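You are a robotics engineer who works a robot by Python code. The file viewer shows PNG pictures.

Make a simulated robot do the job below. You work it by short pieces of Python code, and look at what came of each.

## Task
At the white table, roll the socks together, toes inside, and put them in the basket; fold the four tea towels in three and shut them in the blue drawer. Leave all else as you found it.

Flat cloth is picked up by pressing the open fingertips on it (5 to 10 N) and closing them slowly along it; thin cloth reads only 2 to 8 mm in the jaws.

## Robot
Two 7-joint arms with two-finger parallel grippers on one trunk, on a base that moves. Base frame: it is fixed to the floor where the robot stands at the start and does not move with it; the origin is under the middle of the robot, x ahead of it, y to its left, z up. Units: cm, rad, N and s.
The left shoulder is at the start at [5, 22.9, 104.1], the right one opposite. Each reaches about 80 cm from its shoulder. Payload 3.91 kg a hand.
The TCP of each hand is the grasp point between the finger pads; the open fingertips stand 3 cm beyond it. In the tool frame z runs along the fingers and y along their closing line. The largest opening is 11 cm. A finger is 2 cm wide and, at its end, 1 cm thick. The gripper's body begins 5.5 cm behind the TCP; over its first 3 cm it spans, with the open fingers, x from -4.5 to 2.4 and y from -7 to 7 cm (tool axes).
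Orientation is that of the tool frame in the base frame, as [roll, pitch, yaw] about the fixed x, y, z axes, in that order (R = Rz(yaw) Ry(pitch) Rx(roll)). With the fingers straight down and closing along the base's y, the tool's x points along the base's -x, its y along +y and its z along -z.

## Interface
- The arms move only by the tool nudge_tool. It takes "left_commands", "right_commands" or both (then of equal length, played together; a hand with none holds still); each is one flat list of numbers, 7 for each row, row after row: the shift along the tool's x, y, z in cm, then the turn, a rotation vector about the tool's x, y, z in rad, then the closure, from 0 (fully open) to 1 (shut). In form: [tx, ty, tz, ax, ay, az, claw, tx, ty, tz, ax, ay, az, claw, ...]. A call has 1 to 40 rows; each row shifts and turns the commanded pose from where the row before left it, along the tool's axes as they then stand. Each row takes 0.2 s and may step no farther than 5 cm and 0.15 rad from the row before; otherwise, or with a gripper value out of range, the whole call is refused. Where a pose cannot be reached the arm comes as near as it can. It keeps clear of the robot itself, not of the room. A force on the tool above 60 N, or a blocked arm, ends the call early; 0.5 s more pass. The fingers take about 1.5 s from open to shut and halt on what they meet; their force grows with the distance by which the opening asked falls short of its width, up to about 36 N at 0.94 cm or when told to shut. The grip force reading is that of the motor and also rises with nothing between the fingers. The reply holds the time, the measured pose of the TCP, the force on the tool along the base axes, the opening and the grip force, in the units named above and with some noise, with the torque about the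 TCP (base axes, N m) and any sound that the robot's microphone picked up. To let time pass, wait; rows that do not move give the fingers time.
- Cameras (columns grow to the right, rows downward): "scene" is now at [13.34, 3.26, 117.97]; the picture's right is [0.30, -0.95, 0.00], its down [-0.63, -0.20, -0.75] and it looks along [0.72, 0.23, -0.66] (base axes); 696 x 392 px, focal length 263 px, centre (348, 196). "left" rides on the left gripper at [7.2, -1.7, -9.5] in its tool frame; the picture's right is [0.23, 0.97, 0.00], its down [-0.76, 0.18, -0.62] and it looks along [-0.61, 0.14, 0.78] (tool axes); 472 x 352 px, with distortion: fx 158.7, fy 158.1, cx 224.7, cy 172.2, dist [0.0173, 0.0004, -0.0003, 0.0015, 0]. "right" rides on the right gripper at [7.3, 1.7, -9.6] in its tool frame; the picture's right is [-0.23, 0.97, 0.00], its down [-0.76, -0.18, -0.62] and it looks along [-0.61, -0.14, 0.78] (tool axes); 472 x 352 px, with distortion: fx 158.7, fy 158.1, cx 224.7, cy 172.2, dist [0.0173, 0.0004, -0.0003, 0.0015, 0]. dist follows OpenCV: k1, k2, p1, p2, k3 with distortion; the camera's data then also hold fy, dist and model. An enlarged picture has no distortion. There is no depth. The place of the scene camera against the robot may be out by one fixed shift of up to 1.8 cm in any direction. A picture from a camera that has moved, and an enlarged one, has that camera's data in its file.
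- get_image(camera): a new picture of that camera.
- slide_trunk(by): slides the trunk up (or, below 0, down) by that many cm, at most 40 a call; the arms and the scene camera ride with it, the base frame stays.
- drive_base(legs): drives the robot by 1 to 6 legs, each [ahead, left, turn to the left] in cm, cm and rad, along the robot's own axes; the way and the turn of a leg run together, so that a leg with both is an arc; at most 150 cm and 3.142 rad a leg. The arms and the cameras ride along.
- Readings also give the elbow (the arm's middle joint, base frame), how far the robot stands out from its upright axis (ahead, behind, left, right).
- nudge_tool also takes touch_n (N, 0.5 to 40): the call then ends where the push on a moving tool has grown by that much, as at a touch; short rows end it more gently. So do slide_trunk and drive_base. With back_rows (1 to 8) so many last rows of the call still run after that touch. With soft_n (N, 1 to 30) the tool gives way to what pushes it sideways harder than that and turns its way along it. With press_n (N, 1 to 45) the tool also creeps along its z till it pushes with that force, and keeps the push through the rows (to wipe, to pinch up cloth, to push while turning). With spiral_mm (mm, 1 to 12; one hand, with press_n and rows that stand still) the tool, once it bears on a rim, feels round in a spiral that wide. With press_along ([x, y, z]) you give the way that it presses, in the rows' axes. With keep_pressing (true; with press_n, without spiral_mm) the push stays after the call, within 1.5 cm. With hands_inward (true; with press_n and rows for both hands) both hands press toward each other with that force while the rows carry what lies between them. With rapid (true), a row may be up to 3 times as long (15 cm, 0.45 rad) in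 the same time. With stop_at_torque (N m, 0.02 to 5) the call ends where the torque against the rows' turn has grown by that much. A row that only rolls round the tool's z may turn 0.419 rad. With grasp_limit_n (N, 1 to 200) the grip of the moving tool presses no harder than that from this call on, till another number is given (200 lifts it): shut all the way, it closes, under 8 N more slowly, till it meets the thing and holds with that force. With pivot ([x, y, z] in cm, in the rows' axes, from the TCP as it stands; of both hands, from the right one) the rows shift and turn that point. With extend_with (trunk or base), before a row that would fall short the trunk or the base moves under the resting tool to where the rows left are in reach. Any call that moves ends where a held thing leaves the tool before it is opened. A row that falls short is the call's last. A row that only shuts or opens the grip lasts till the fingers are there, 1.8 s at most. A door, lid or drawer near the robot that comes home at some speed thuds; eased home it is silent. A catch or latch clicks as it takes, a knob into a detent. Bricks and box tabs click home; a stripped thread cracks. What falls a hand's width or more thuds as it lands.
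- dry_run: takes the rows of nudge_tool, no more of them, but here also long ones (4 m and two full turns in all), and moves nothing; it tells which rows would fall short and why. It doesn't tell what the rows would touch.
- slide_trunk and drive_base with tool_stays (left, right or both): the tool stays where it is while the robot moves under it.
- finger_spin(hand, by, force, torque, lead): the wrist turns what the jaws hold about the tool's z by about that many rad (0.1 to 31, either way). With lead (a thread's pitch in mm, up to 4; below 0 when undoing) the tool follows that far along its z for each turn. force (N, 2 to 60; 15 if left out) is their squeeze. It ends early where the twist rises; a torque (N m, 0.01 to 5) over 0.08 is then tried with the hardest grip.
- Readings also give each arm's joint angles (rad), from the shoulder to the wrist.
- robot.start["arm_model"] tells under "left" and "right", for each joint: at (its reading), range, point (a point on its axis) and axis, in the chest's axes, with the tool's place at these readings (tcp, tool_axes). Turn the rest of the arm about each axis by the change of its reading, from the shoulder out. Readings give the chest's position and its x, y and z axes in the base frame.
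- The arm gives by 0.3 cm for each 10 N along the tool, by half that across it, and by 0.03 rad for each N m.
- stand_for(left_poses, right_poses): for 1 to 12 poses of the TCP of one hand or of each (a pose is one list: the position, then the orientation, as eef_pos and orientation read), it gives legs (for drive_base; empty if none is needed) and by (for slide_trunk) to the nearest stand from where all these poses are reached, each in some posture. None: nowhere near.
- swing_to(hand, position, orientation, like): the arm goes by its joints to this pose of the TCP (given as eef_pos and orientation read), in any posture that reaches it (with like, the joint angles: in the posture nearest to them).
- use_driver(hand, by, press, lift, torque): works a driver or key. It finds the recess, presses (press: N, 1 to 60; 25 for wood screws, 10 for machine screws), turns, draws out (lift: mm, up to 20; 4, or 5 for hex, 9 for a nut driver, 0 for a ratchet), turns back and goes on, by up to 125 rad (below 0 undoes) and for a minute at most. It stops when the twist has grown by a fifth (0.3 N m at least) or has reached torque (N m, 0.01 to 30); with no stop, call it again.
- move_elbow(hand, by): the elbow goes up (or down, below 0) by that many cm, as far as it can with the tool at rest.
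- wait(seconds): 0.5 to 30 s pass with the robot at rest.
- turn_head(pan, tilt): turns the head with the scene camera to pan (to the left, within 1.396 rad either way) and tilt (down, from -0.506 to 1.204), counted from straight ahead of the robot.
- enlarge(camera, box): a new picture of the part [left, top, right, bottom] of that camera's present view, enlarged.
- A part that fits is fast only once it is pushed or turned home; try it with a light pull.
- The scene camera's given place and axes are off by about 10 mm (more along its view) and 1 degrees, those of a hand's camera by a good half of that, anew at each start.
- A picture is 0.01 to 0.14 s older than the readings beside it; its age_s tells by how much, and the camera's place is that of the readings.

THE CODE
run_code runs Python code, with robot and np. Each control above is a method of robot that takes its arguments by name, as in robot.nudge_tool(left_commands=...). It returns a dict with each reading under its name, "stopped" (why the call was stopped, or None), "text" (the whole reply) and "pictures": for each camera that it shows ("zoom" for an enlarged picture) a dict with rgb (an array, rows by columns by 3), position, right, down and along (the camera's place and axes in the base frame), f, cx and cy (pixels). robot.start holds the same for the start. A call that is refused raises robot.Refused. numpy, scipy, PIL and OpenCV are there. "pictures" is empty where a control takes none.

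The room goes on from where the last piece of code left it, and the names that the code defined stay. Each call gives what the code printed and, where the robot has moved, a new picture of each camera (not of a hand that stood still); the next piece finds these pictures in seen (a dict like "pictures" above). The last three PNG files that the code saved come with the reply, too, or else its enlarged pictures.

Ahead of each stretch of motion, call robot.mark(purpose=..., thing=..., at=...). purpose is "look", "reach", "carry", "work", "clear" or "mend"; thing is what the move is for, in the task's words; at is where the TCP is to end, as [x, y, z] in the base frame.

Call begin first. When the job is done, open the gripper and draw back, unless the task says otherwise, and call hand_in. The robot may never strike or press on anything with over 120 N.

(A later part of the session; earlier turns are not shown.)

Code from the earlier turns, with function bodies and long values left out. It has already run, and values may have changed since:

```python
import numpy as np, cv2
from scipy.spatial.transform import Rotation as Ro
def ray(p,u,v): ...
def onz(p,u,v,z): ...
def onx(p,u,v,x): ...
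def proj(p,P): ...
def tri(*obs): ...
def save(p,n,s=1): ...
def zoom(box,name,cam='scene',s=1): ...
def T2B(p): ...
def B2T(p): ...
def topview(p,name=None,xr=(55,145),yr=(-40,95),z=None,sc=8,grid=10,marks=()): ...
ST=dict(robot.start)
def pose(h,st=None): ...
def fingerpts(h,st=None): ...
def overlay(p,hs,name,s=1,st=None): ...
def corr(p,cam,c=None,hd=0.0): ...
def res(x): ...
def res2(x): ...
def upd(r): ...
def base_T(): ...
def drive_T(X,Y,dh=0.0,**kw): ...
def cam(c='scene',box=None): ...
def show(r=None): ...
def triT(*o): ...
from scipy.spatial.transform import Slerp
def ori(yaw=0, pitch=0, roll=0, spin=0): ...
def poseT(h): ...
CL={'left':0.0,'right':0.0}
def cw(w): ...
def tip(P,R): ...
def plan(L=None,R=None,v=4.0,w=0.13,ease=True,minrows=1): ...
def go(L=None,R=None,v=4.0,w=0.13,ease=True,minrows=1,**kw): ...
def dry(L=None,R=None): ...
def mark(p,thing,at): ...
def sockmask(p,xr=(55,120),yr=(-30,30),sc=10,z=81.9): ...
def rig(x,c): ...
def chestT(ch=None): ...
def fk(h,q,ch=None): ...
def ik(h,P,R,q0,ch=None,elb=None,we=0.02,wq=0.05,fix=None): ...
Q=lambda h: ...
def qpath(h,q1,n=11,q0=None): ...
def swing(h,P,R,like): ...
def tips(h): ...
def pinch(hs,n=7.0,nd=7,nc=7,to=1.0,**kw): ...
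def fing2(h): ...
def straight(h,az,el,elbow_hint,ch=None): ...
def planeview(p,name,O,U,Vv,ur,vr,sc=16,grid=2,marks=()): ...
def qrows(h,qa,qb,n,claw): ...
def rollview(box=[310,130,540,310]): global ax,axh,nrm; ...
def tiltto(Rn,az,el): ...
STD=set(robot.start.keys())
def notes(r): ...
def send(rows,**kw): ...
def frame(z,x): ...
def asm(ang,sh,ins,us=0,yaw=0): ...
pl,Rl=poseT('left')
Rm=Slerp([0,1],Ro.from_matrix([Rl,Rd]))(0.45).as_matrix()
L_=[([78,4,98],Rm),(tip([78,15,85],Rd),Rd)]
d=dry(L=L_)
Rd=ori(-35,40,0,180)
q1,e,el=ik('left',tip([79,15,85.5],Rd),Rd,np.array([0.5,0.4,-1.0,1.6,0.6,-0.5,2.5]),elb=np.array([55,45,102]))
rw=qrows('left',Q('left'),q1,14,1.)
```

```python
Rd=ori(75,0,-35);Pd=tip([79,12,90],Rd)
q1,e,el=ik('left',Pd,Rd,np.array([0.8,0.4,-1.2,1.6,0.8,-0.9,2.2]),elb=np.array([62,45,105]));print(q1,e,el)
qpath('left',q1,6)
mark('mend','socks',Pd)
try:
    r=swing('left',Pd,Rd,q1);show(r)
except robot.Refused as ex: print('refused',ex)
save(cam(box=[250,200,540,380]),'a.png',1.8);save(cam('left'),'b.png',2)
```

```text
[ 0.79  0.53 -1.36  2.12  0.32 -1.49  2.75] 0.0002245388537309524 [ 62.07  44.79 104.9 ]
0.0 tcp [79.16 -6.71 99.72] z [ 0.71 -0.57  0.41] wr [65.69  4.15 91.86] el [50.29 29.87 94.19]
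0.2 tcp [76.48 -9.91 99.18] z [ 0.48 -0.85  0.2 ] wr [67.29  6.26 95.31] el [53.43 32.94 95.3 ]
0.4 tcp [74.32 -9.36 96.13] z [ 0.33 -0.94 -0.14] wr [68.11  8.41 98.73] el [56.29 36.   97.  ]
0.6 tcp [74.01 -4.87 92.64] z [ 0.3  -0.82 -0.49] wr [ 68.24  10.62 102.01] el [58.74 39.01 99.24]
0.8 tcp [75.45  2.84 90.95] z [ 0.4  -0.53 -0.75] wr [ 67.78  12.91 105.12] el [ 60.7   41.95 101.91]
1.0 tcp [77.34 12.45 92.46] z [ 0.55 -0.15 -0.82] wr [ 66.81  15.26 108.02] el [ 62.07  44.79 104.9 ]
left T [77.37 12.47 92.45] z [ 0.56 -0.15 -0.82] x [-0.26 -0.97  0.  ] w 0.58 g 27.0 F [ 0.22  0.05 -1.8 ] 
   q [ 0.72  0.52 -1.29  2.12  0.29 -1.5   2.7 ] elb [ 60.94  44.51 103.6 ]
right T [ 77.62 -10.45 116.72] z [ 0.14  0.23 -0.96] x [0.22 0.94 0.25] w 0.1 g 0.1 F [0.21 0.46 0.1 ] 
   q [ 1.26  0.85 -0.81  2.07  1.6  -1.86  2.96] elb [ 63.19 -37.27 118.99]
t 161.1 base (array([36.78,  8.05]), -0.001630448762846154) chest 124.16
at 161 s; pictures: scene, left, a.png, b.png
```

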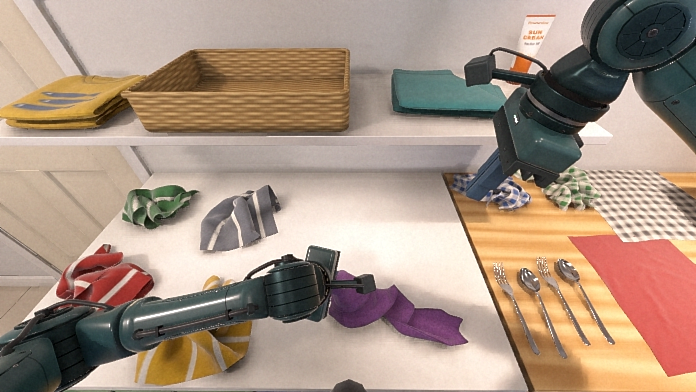

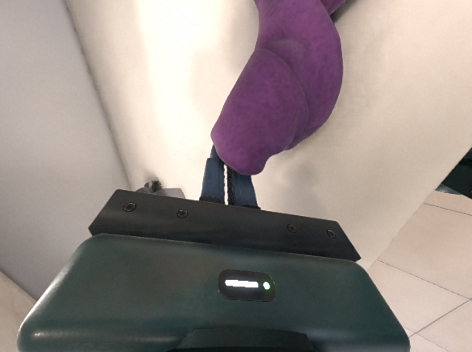

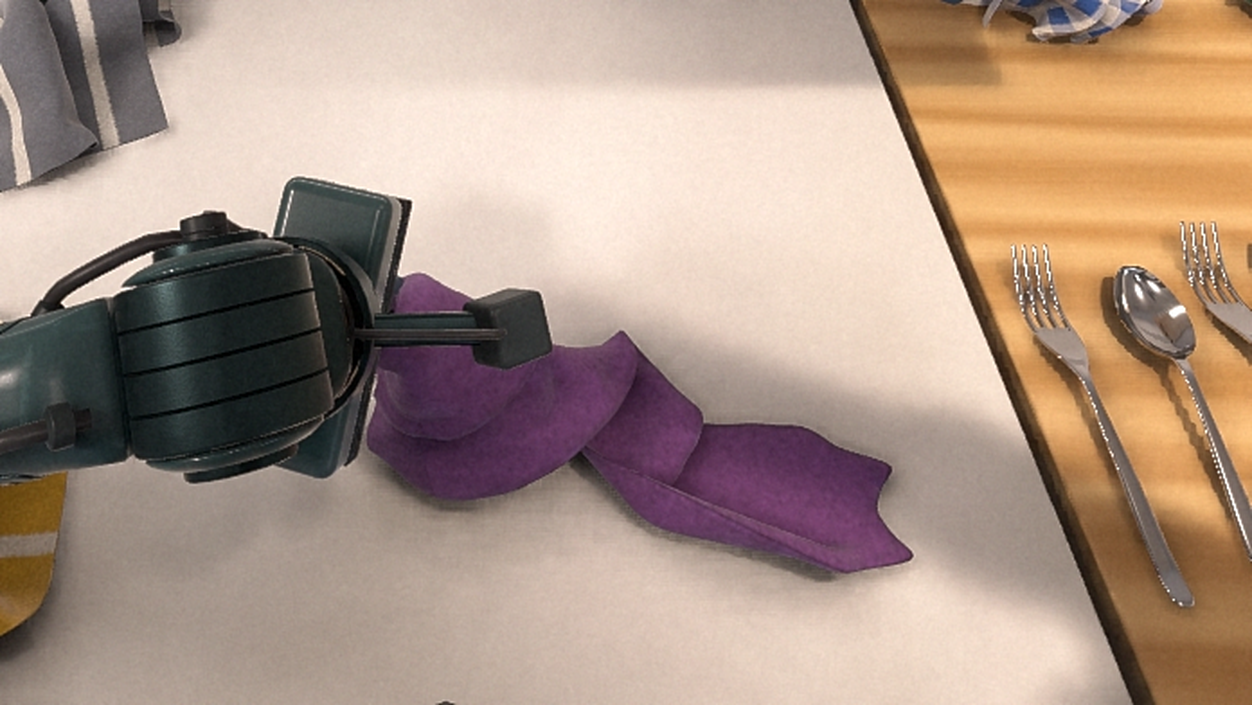

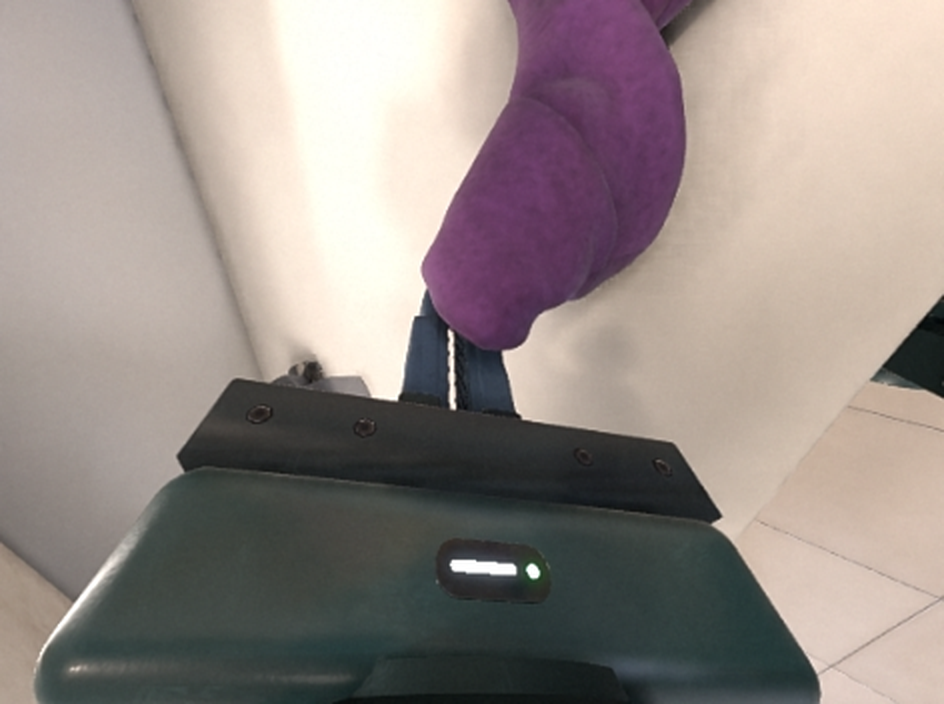

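```python
topview(cam(box=[300,250,500,370]),'a.png',xr=(60,95),yr=(-22,20),sc=22,z=82.1,grid=2);
```

```text
at 161 s; pictures: a.png
```

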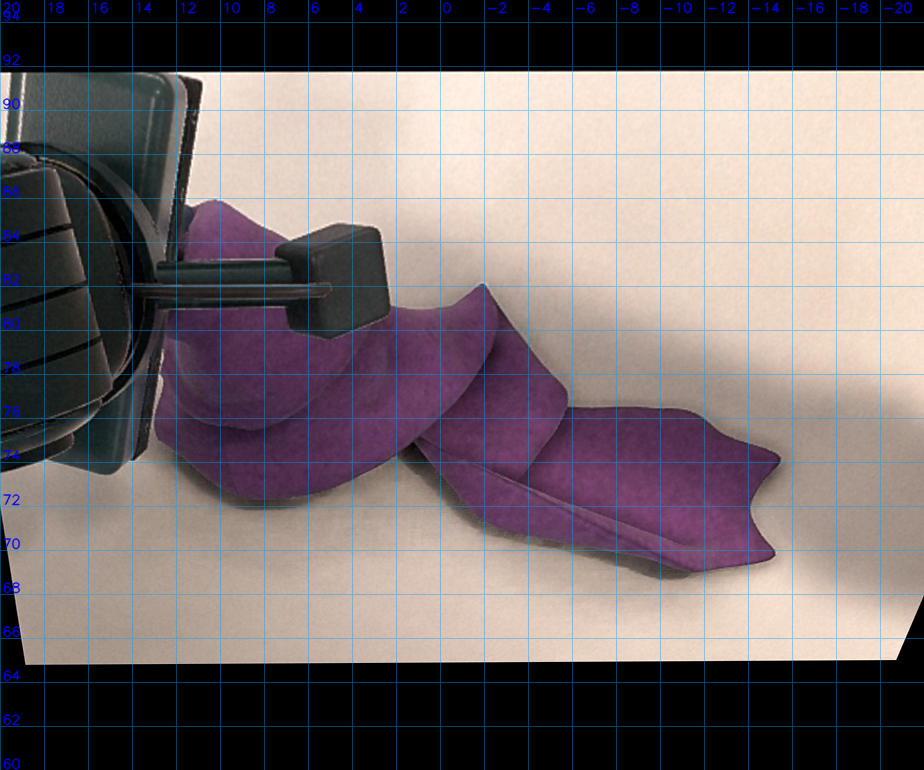

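```python
RP=ori(-3,0,0);g=np.array([72.6,-11.2,82.9])
R_=[(tip([73.5,-11.2,95],RP),ori(-25,0,3),cw(3.8)),(tip(g,RP),RP,cw(3.8))]
d=dry(R=R_)
if 'every row' in d['text']:
    mark('mend','sock toe',tip(g,RP));r=go(R=R_,w=0.14)
    save(cam('right'),'c.png',2)
    r=send({'right':np.array([[0,0,0,0,0,0,CL['right']]]*3)},press_n=7,grasp_limit_n=200)
    r=pinch(['right'],nd=0,nc=5);show(r)
    save(cam('right'),'b.png',2)
```

```text
every row is in reach
  >> right joints allow a turn about the tool's z of: [2.618, -4.363]
  >> left_mean force: [0.22, 0.16, -1.82]
  >> right_mean force: [0.32, 0.45, 1.22]
  >> right joints allow a turn about the tool's z of: [2.793, -4.363]
  >> left_mean force: [0.21, 0.14, -1.83]
  >> right_mean force: [-0.43, 0.16, 7.05]
  >> right joints allow a turn about the tool's z of: [2.793, -4.363]
shut right [ 72.56 -11.33  82.18] [-0.28  0.99  7.1 ] 0.41 7.0
left T [77.31 12.45 92.5 ] z [ 0.55 -0.15 -0.82] x [-0.26 -0.97  0.  ] w 0.58 g 27.1 F [ 0.22  0.05 -1.8 ] 
   q [ 0.72  0.52 -1.29  2.12  0.29 -1.5   2.7 ] elb [ 60.92  44.52 103.68]
right T [ 72.56 -11.32  85.18] z [-0. -0. -1.] x [-1.    0.05 -0.  ] w 0.41 g 7.0 F [-0.28  0.99  7.1 ] 
   q [ 0.86  0.86 -1.42  1.99  0.99 -1.4   1.19] elb [ 58.77 -37.25 110.39]
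t 177.4 base (array([36.78,  8.05]), -0.001630448762846154) chest 124.23
at 177 s; pictures: scene, right, c.png, b.png
```

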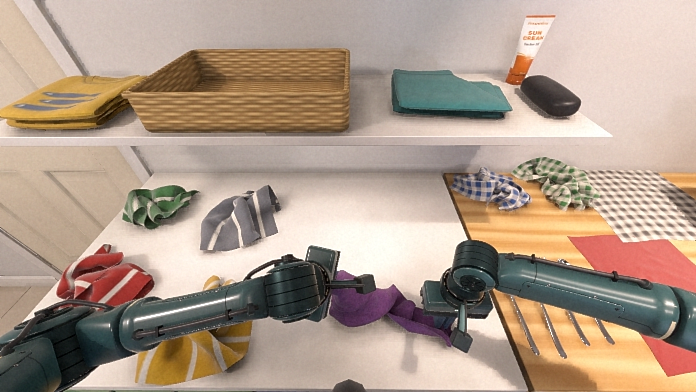

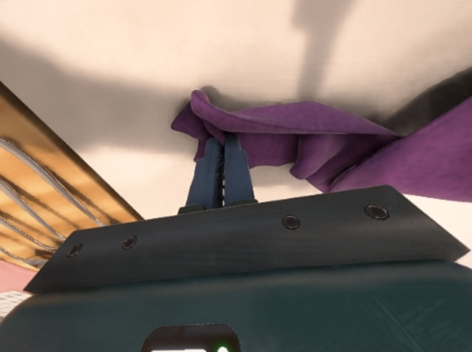

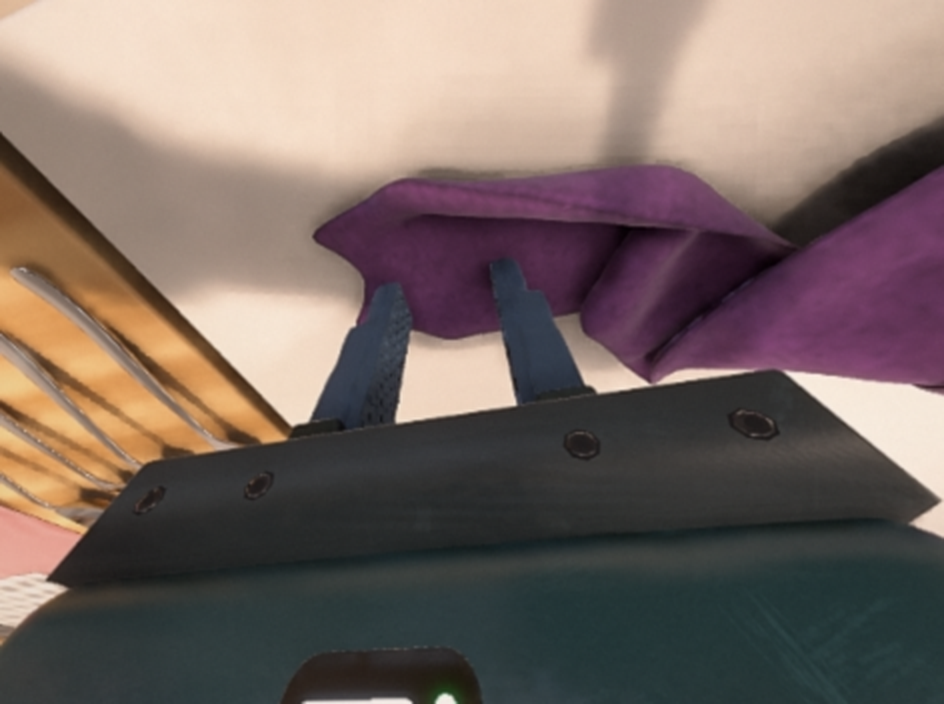

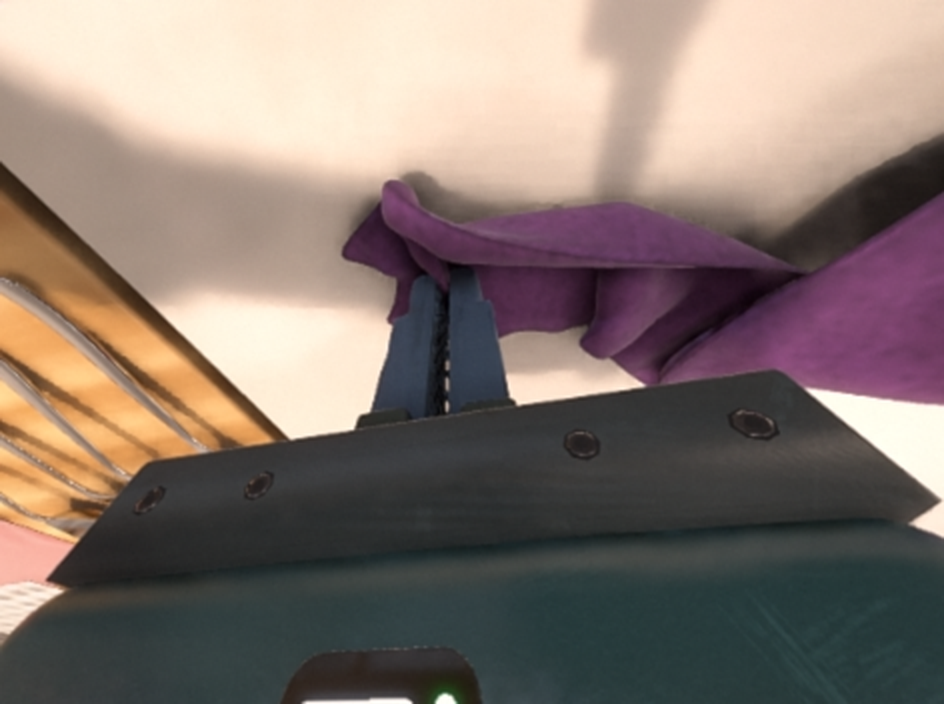

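```python
_notes=notes
def notes(r):
    for ln in r['text'].split('\n'):
        k=ln.split(':')[0]
        if k not in STD and 'joints allow' not in k and 'mean force' not in k: print('  >>',ln)
Rd2=ori(60,0,-30)
R_=[(tip([72.5,-12,85],RP),RP),(tip([73,-12,102],RP),RP),(tip([76,-3,122],RP),RP)]
L_=[None,(tip([84,18,91],Rd2),Rd2),(tip([89,20,89],Rd2),Rd2)]
d=dry(L=L_,R=R_)
if 'every row' in d['text']:
    mark('mend','socks',R_[-1][0]);r=go(L=L_,R=R_,v=3.2);show(r)
    save(cam(),'a.png',1.8);save(cam('right'),'b.png',2);save(cam('left'),'c.png',2)
```

```text
every row is in reach
left T [87.68 20.73 91.58] z [ 0.44 -0.24 -0.87] x [-0.49 -0.87 -0.  ] w 0.55 g 27.0 F [ 0.15 -0.24 -1.5 ] 
   q [ 0.88  0.71 -1.21  1.8   0.79 -1.11  2.11] elb [ 61.6   49.57 109.09]
right T [ 76.04  -2.87 124.7 ] z [-0.   -0.01 -1.  ] x [-1.    0.05  0.  ] w 0.38 g 6.8 F [0.14 0.17 0.3 ] 
   q [ 2.01  0.58 -1.48  1.8   2.02 -1.81  1.35] elb [ 66.57 -30.24 136.01]
t 180.9 base (array([36.77,  8.05]), -0.001630448762846154) chest 124.24
at 182 s; pictures: scene, right, left, a.png, b.png, c.png
```

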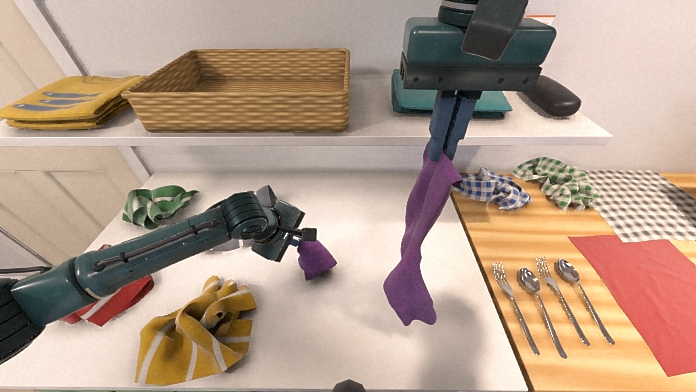

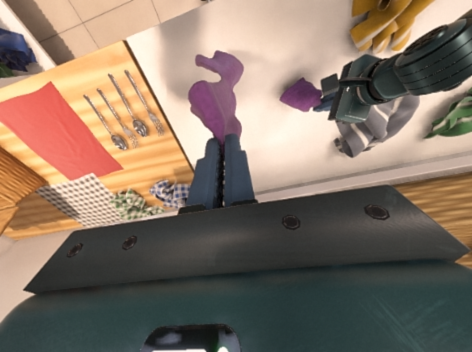

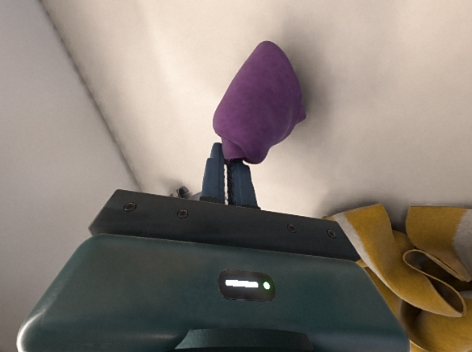

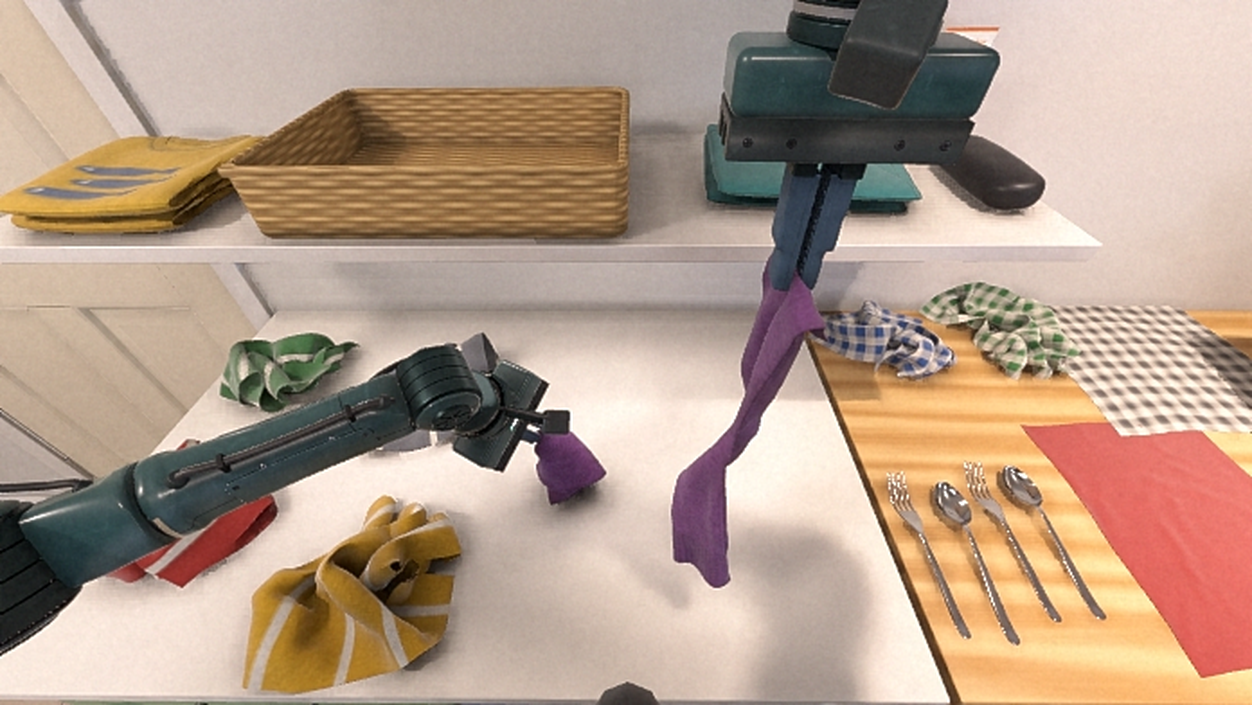

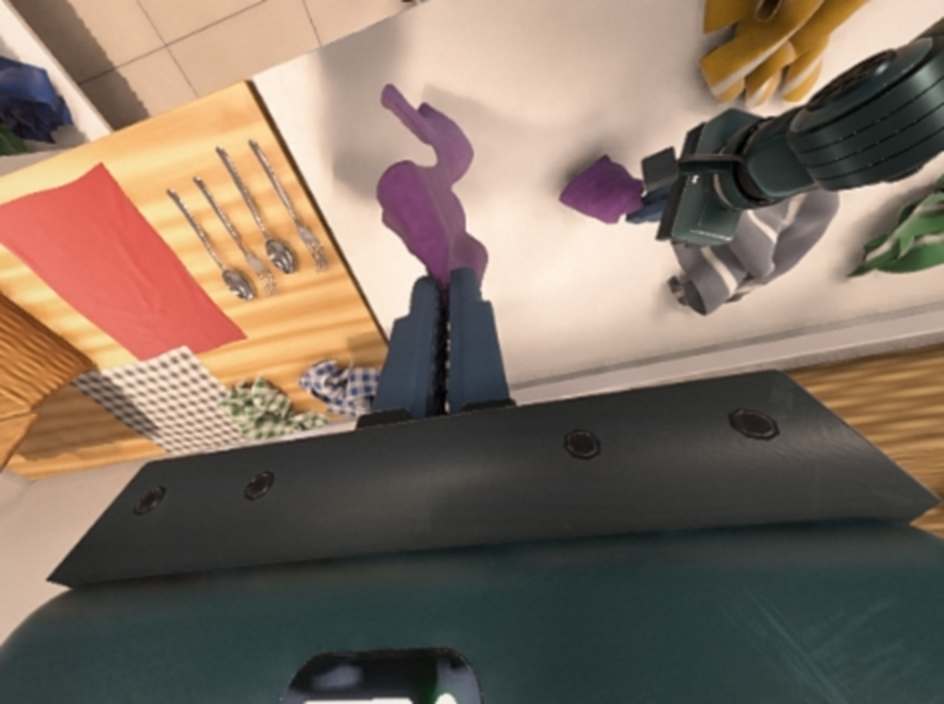

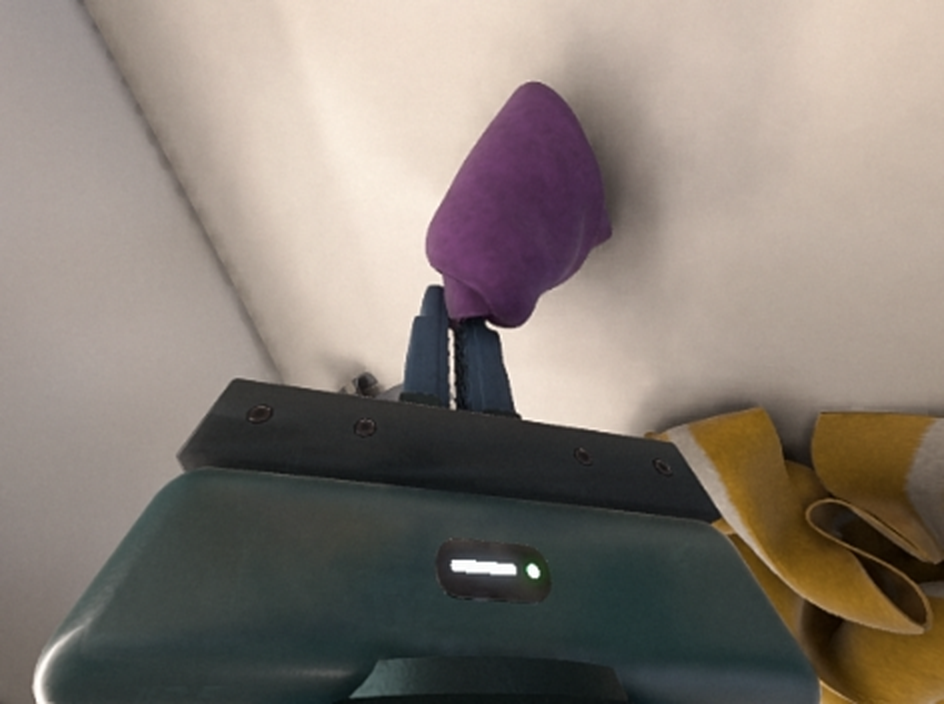

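```python
z=cam(box=[340,190,500,340]);save(z,'a.png',2);zr=cam('right',box=[170,30,270,150]);save(zr,'b.png',2)
print(z['rgb'].shape,zr['rgb'].shape)
```

```text
(392, 696, 3) (351, 472, 3)
at 185 s; pictures: a.png, b.png
```

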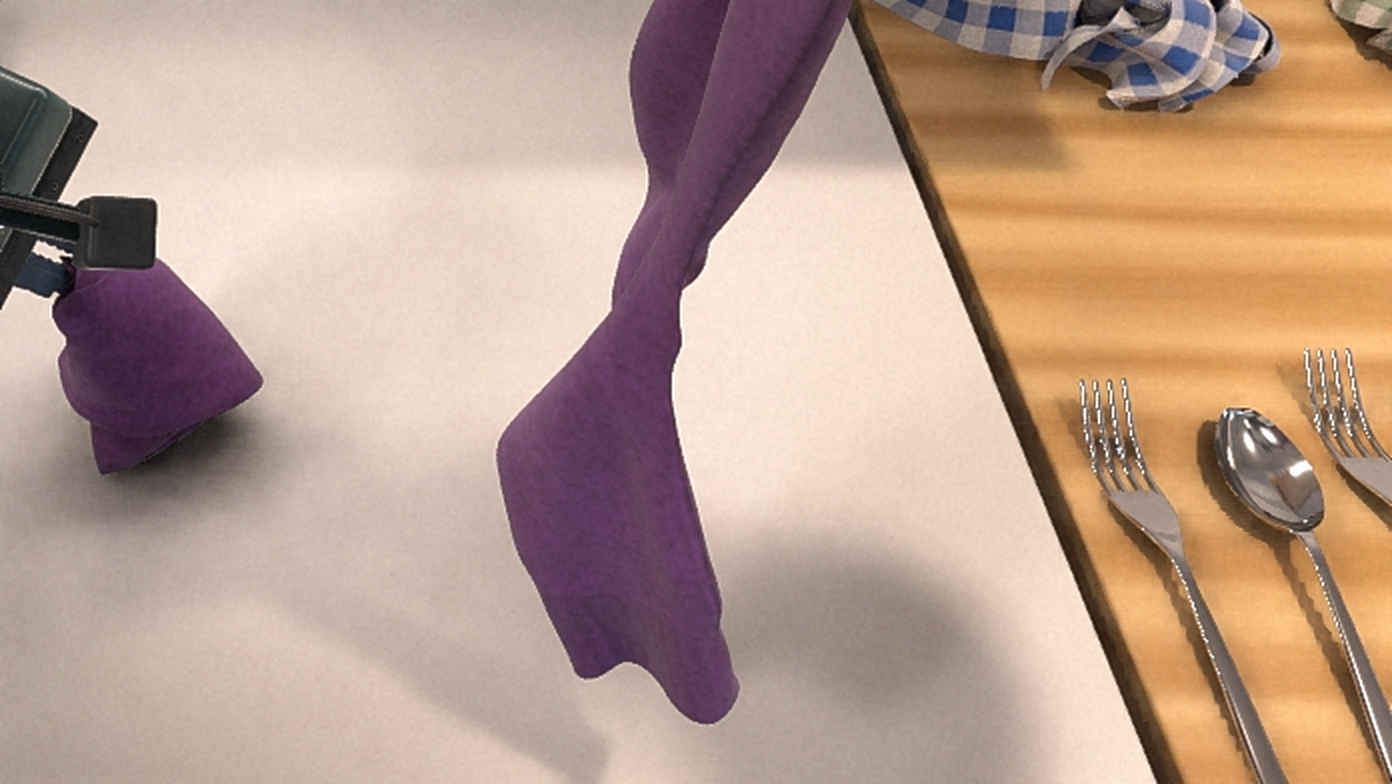

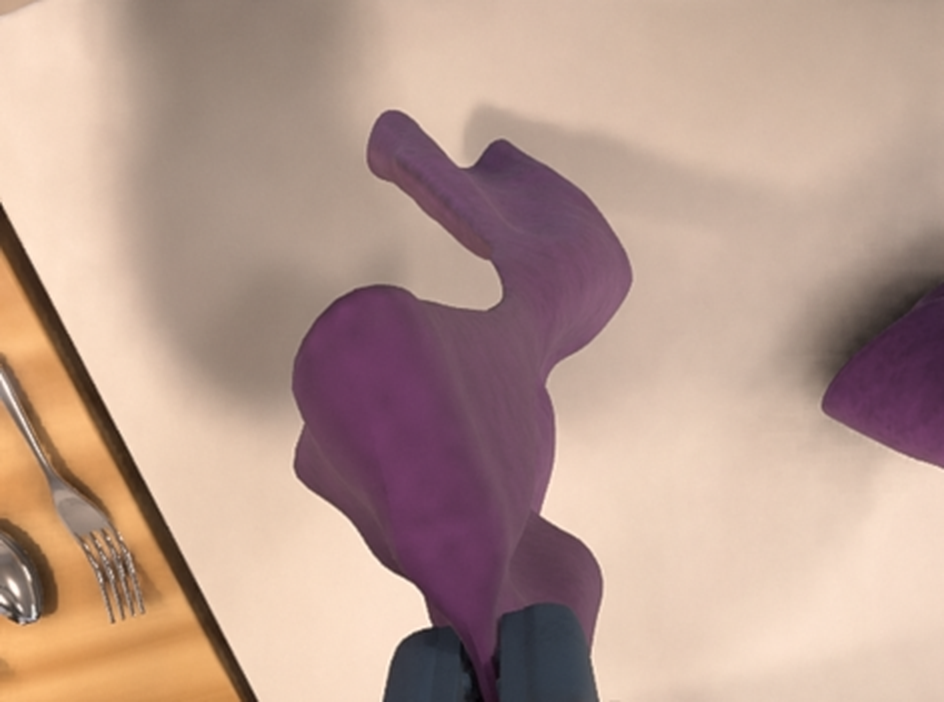

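```python
Rd3=ori(40,5,-25)
mark('mend','socks',tip([92,15,84.5],Rd2))
r=go(L=[(tip([92,19,84.3],Rd2),Rd2)],v=2)
r=go(L=[(None,None,cw(3.5)),(tip([91,21,90],Rd2),Rd2,cw(4.5)),(tip([80,40,101],Rd3),Rd3,cw(4.5))],v=4)
Ry=ori(-20,0,0)
R_=[(tip([73,10,123],Ry),ori(-12,0,0)),(tip([71,20,121],Ry),Ry)]
R2_=[(tip([76,11,112],Ry),Ry),(tip([81,0,101],Ry),Ry),(tip([78.5,-8,91],Ry),Ry),(tip([75,-15.5,83.3],Ry),Ry)]
d=dry(R=R_+R2_)
if 'every row' in d['text']:
    mark('mend','socks',R2_[-1][0]);r=go(R=R_,v=2.5,grasp_limit_n=200)
    r=go(R=R2_,v=2.5);show(r)
    save(cam(),'a.png',1.8);topview(cam(box=[230,220,520,392]),'b.png',xr=(60,100),yr=(-24,32),sc=16,z=82.1,grid=2)
```

```text
every row is in reach
left T [ 79.03  40.94 103.69] z [ 0.33 -0.28 -0.9 ] x [-0.77 -0.64 -0.09] w 4.61 g 0.0 F [-0.05 -0.19 -1.3 ] 
   q [ 0.92  1.46 -1.    2.08  1.52 -1.08  1.26] elb [ 46.68  61.39 122.11]
right T [ 74.99 -15.54  86.35] z [-0. -0. -1.] x [-0.94  0.34  0.  ] w 0.38 g 6.7 F [-0.15  0.24  0.8 ] 
   q [ 1.48  0.88 -2.12  1.93  1.27 -1.03  1.5 ] elb [ 63.05 -37.84 121.39]
t 197.0 base (array([36.78,  8.05]), -0.001630448762846154) chest 124.31
at 197 s; pictures: scene, right, left, a.png, b.png
```

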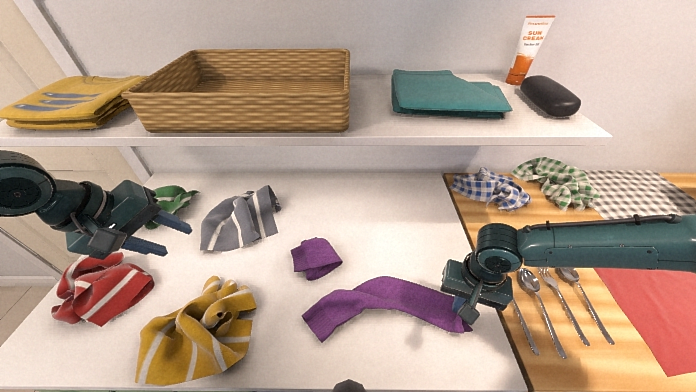

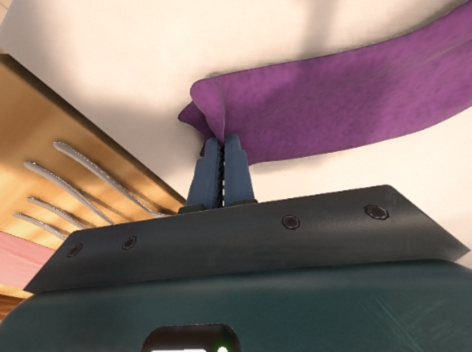

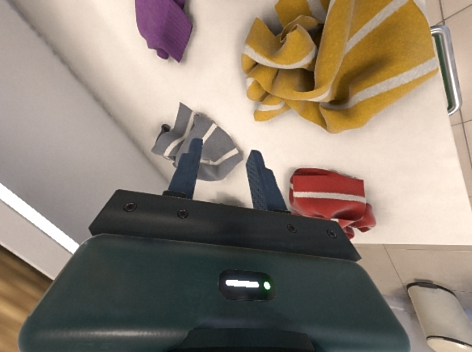

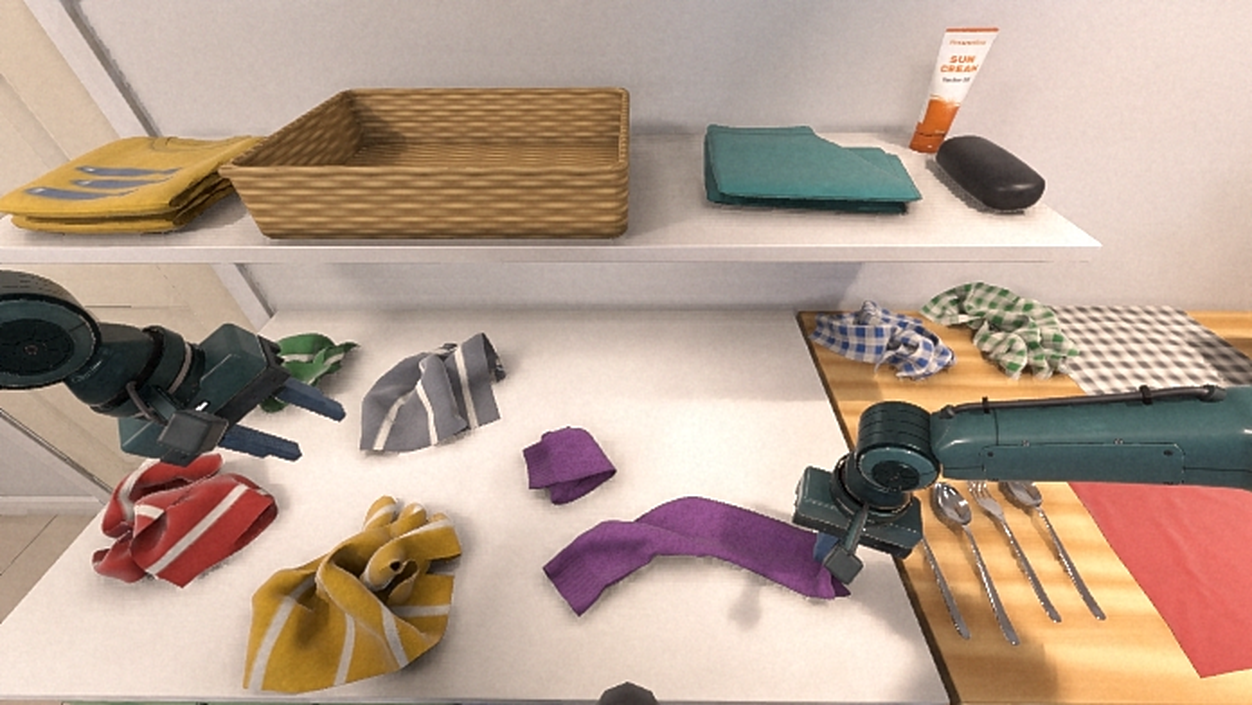

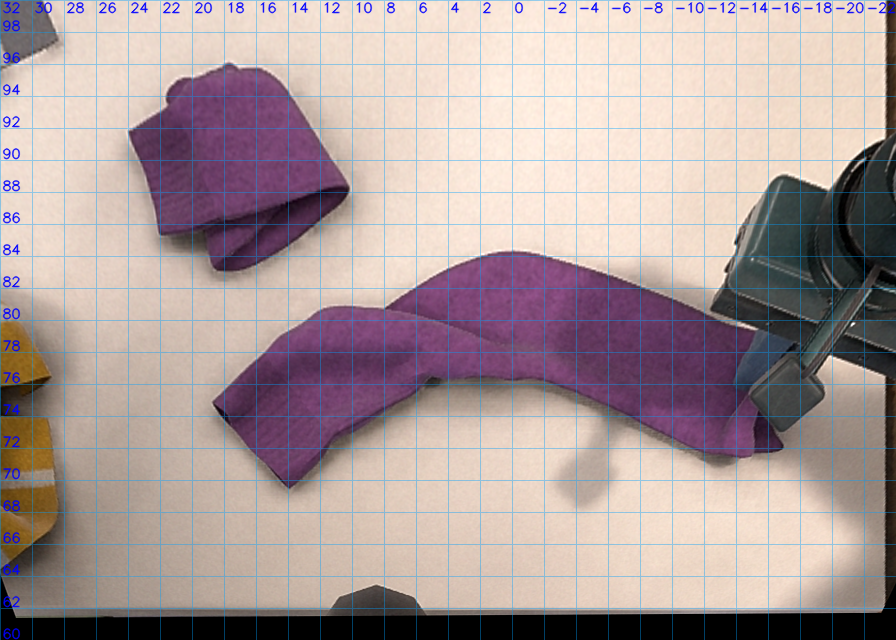

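```python
p=tips('right');y_=Ry[:,1];Rq=ori(-10,0,20)
mark('clear','sock toe',tip([74,-26,96],Rq))
r=go(R=[(tip([p[0],p[1],82.35],Ry),Ry)],v=0.8)
r=go(R=[(tip(np.array([p[0],p[1],82.35])-1.8*y_,Ry),Ry,cw(3.9))],minrows=5)
r=go(R=[(tip(p-1.8*y_+[0,0,3],Ry),Ry),(tip([74,-24,95],Rq),Rq,cw(4.5))]);show(r)
zs=cam(box=[270,220,370,295]);save(zs,'a.png',1.6);zl=cam('left',box=[120,0,220,80]);save(zl,'b.png',2)
topview(cam(box=[230,220,520,392]),'c.png',xr=(60,100),yr=(-24,32),sc=16,z=82.1,grid=2);
```

```text
left T [ 79.08  41.01 103.65] z [ 0.33 -0.28 -0.9 ] x [-0.77 -0.64 -0.09] w 4.61 g 0.1 F [ 0.07 -0.12 -1.3 ] 
   q [ 0.92  1.46 -1.    2.07  1.52 -1.08  1.26] elb [ 46.68  61.39 122.11]
right T [ 73.88 -25.    97.83] z [ 0.06  0.34 -0.94] x [-0.98  0.17 -0.  ] w 4.54 g 0.0 F [-0.25  0.26  0.  ] 
   q [ 1.69  1.46 -1.99  2.03  1.73 -1.06  0.65] elb [ 47.54 -45.62 124.09]
t 200.8 base (array([36.78,  8.05]), -0.001630448762846154) chest 124.27
at 201 s; pictures: scene, right, a.png, b.png, c.png
```

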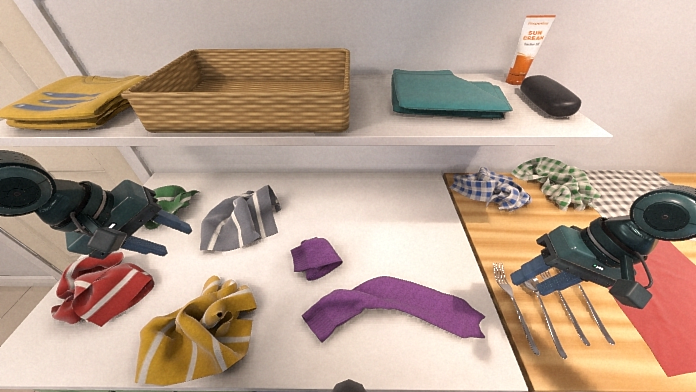

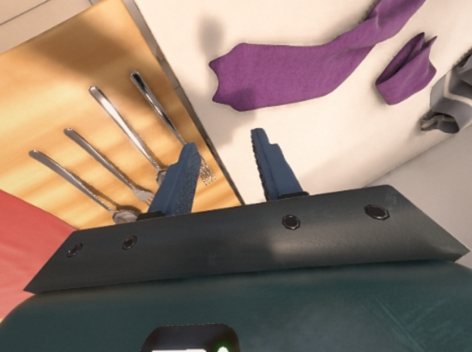

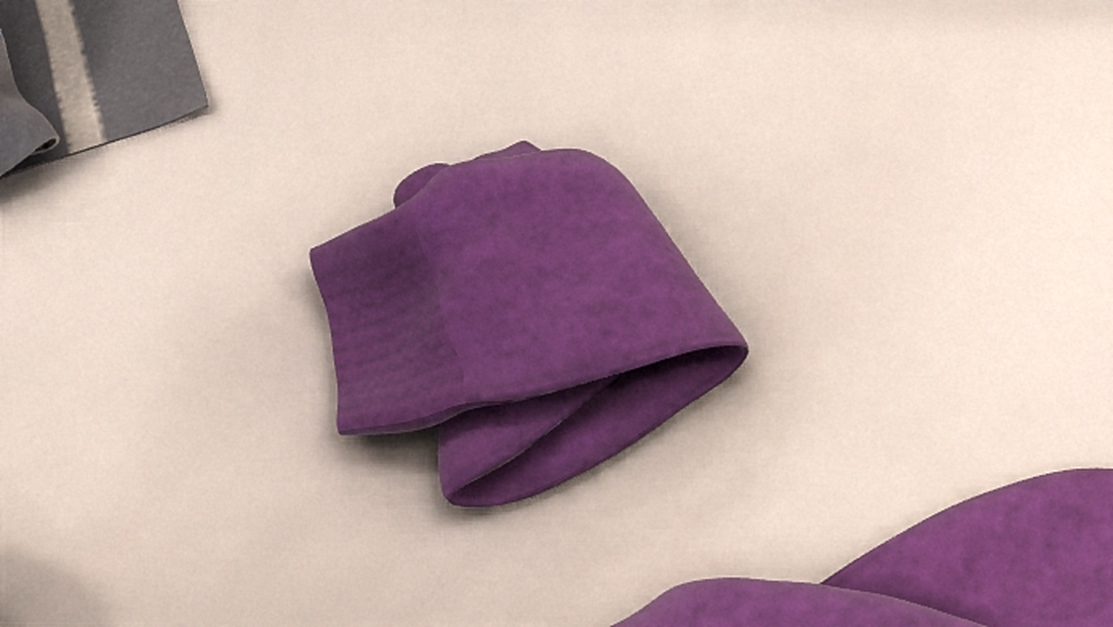

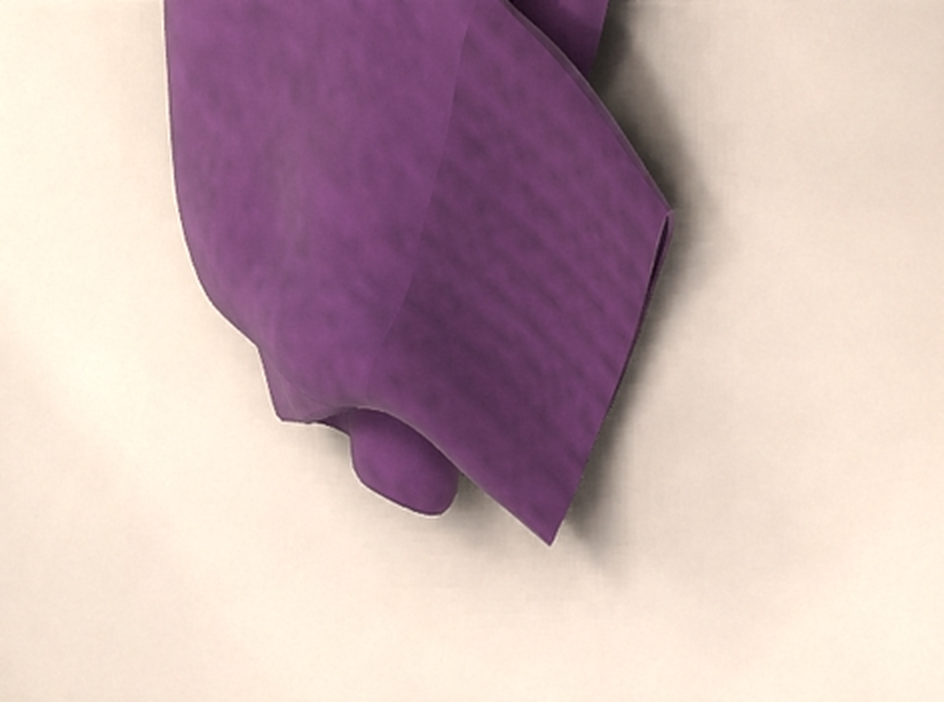

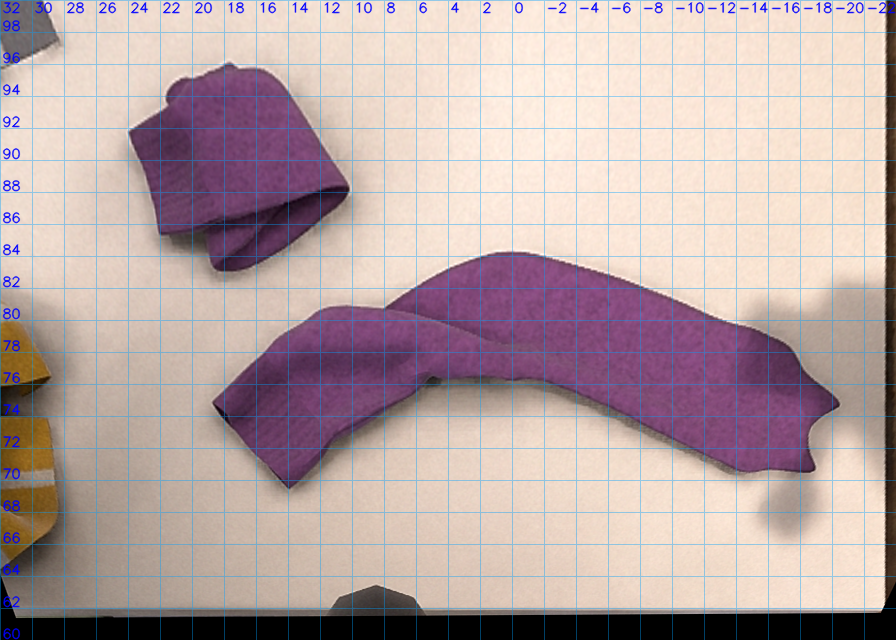

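```python
c1_=triT((zs,310/1.6,249/1.6),(zl,550/2,546/2));c2_=triT((zs,339/1.6,433/1.6),(zl,672/2,211/2));print(c1_,c2_)
print(B2T(onz(zl,550/2,546/2,82.3)),B2T(onz(zl,672/2,211/2,82.5)))
m=(c1_[0]+c2_[0])/2;e_=c1_[0]-c2_[0];e_[2]=0;e_/=np.linalg.norm(e_);yawc=np.rad2deg(np.arctan2(e_[1],e_[0]));print(m,yawc)
```

```text
(array([91.33, 23.8 , 82.5 ]), array([0.16, 0.16])) (array([85.02, 21.97, 82.28]), array([0.2, 0.2]))
[91.27 23.76 82.3 ] [84.7  22.15 82.5 ]
[88.17 22.88 82.39] 16.21521961144843
at 201 s; pictures: none, as the robot has not moved
```

```python
d_=np.array([0.28,-0.96,0]);RC_=ori(16,4,-8);g=np.array([88.2,22.95,83.0])+1.05*d_
L_=[(tip([85,27,91],RC_),RC_,cw(3.1)),(tip(g,RC_),RC_,cw(3.1))]
mark('mend','sock cuff',tip(g,RC_))
if 'every row' in dry(L=L_)['text']:
    r=go(L=L_);r=pinch(['left'],n=8,nd=3,nc=0)
    save(cam('left'),'c.png',2);p,R=poseT('left');print('torque',R.T@B2T(ST['left_torque']))
    r=pinch(['left'],n=8,nd=0,nc=5);show(r);save(cam('left'),'b.png',2)
```

```text
every row is in reach
down left [88.42 21.94 82.15] [-0.9   0.11  4.9 ]
torque [-0.   -0.01 -0.01]
  >> stopped in row 4 (left hand): the held thing left the tool; the commanded pose is now the measured one
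STOPPED stopped in row 4 (left hand): the held thing left the tool; the commanded pose is now the measured one
shut left [88.48 21.93 81.99] [-0.53 -0.08  0.8 ] 0.62 0.0
STOPPED stopped in row 4 (left hand): the held thing left the tool; the commanded pose is now the measured one
left T [88.17 22.26 84.96] z [ 0.1  -0.11 -0.99] x [-0.96 -0.27 -0.07] w 0.62 g 0.0 F [-0.53 -0.08  0.8 ] 
   q [ 0.98  0.54 -1.33  1.41  1.09 -1.27  1.11] elb [ 65.19  45.14 109.29]
right T [ 73.84 -25.02  97.79] z [ 0.06  0.34 -0.94] x [-0.98  0.17 -0.  ] w 4.54 g 0.0 F [-0.1   0.44  0.2 ] 
   q [ 1.69  1.46 -1.99  2.03  1.73 -1.07  0.65] elb [ 47.54 -45.65 124.01]
t 205.6 base (array([36.78,  8.04]), -0.001630448762846154) chest 124.15
at 206 s; pictures: scene, left, c.png, b.png
```

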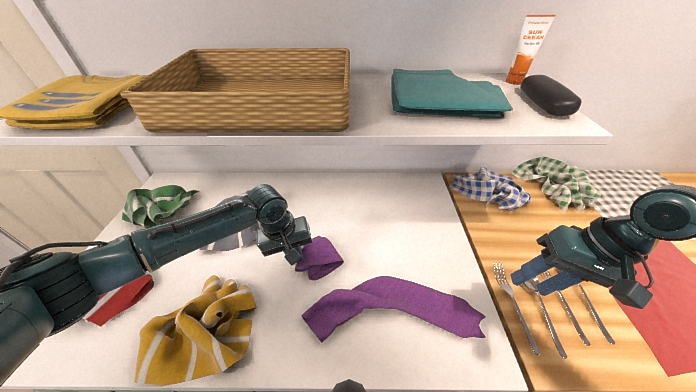

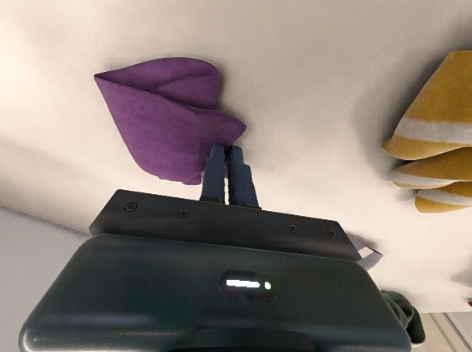

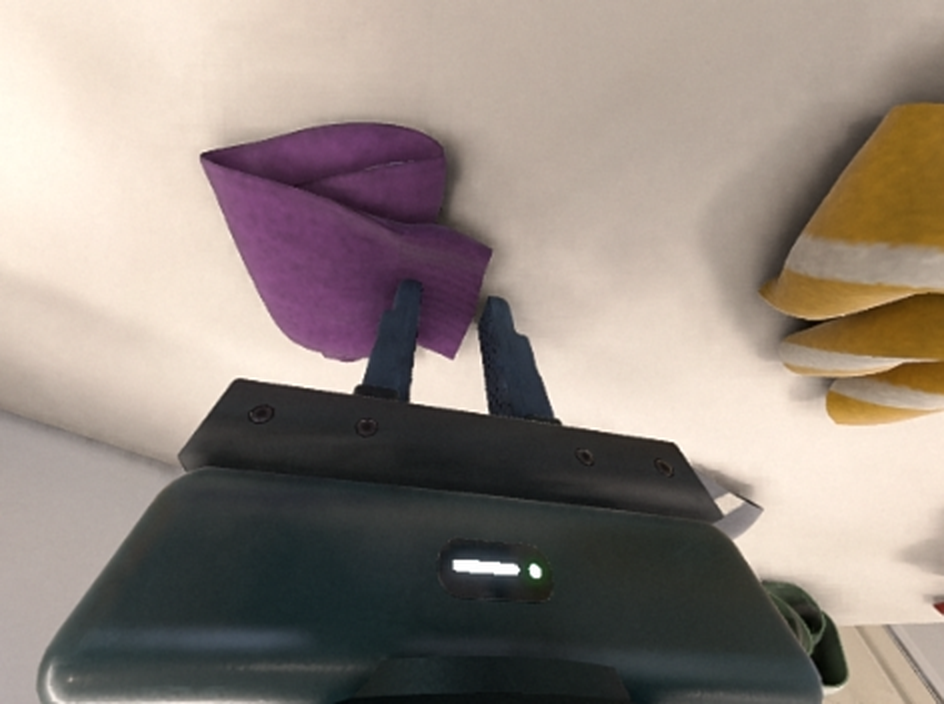

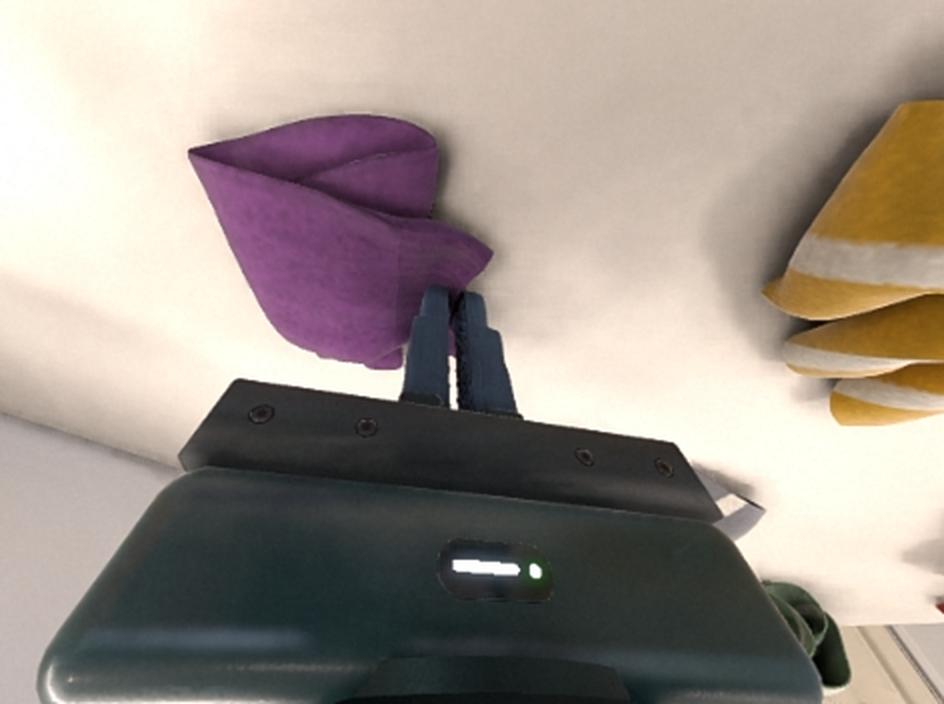

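```python
r=send({'left':np.array([[0,0,0,0,0,0,1.]]*2)},press_n=5);show(r);save(cam('left',box=[170,90,290,210]),'b.png',2)
```

```text
left T [88.23 22.23 84.95] z [ 0.1  -0.11 -0.99] x [-0.96 -0.27 -0.07] w 0.19 g 33.2 F [-0.55  0.74  3.6 ] 
   q [ 0.98  0.54 -1.32  1.4   1.09 -1.26  1.11] elb [ 65.29  45.11 109.2 ]
right T [ 73.8  -25.03  97.8 ] z [ 0.06  0.34 -0.94] x [-0.98  0.17 -0.  ] w 4.54 g 0.2 F [-0.2   0.46  0.2 ] 
   q [ 1.69  1.46 -1.99  2.03  1.73 -1.07  0.65] elb [ 47.54 -45.65 124.01]
t 206.6 base (array([36.78,  8.05]), -0.001630448762846154) chest 124.16
at 207 s; pictures: scene, left, b.png
```

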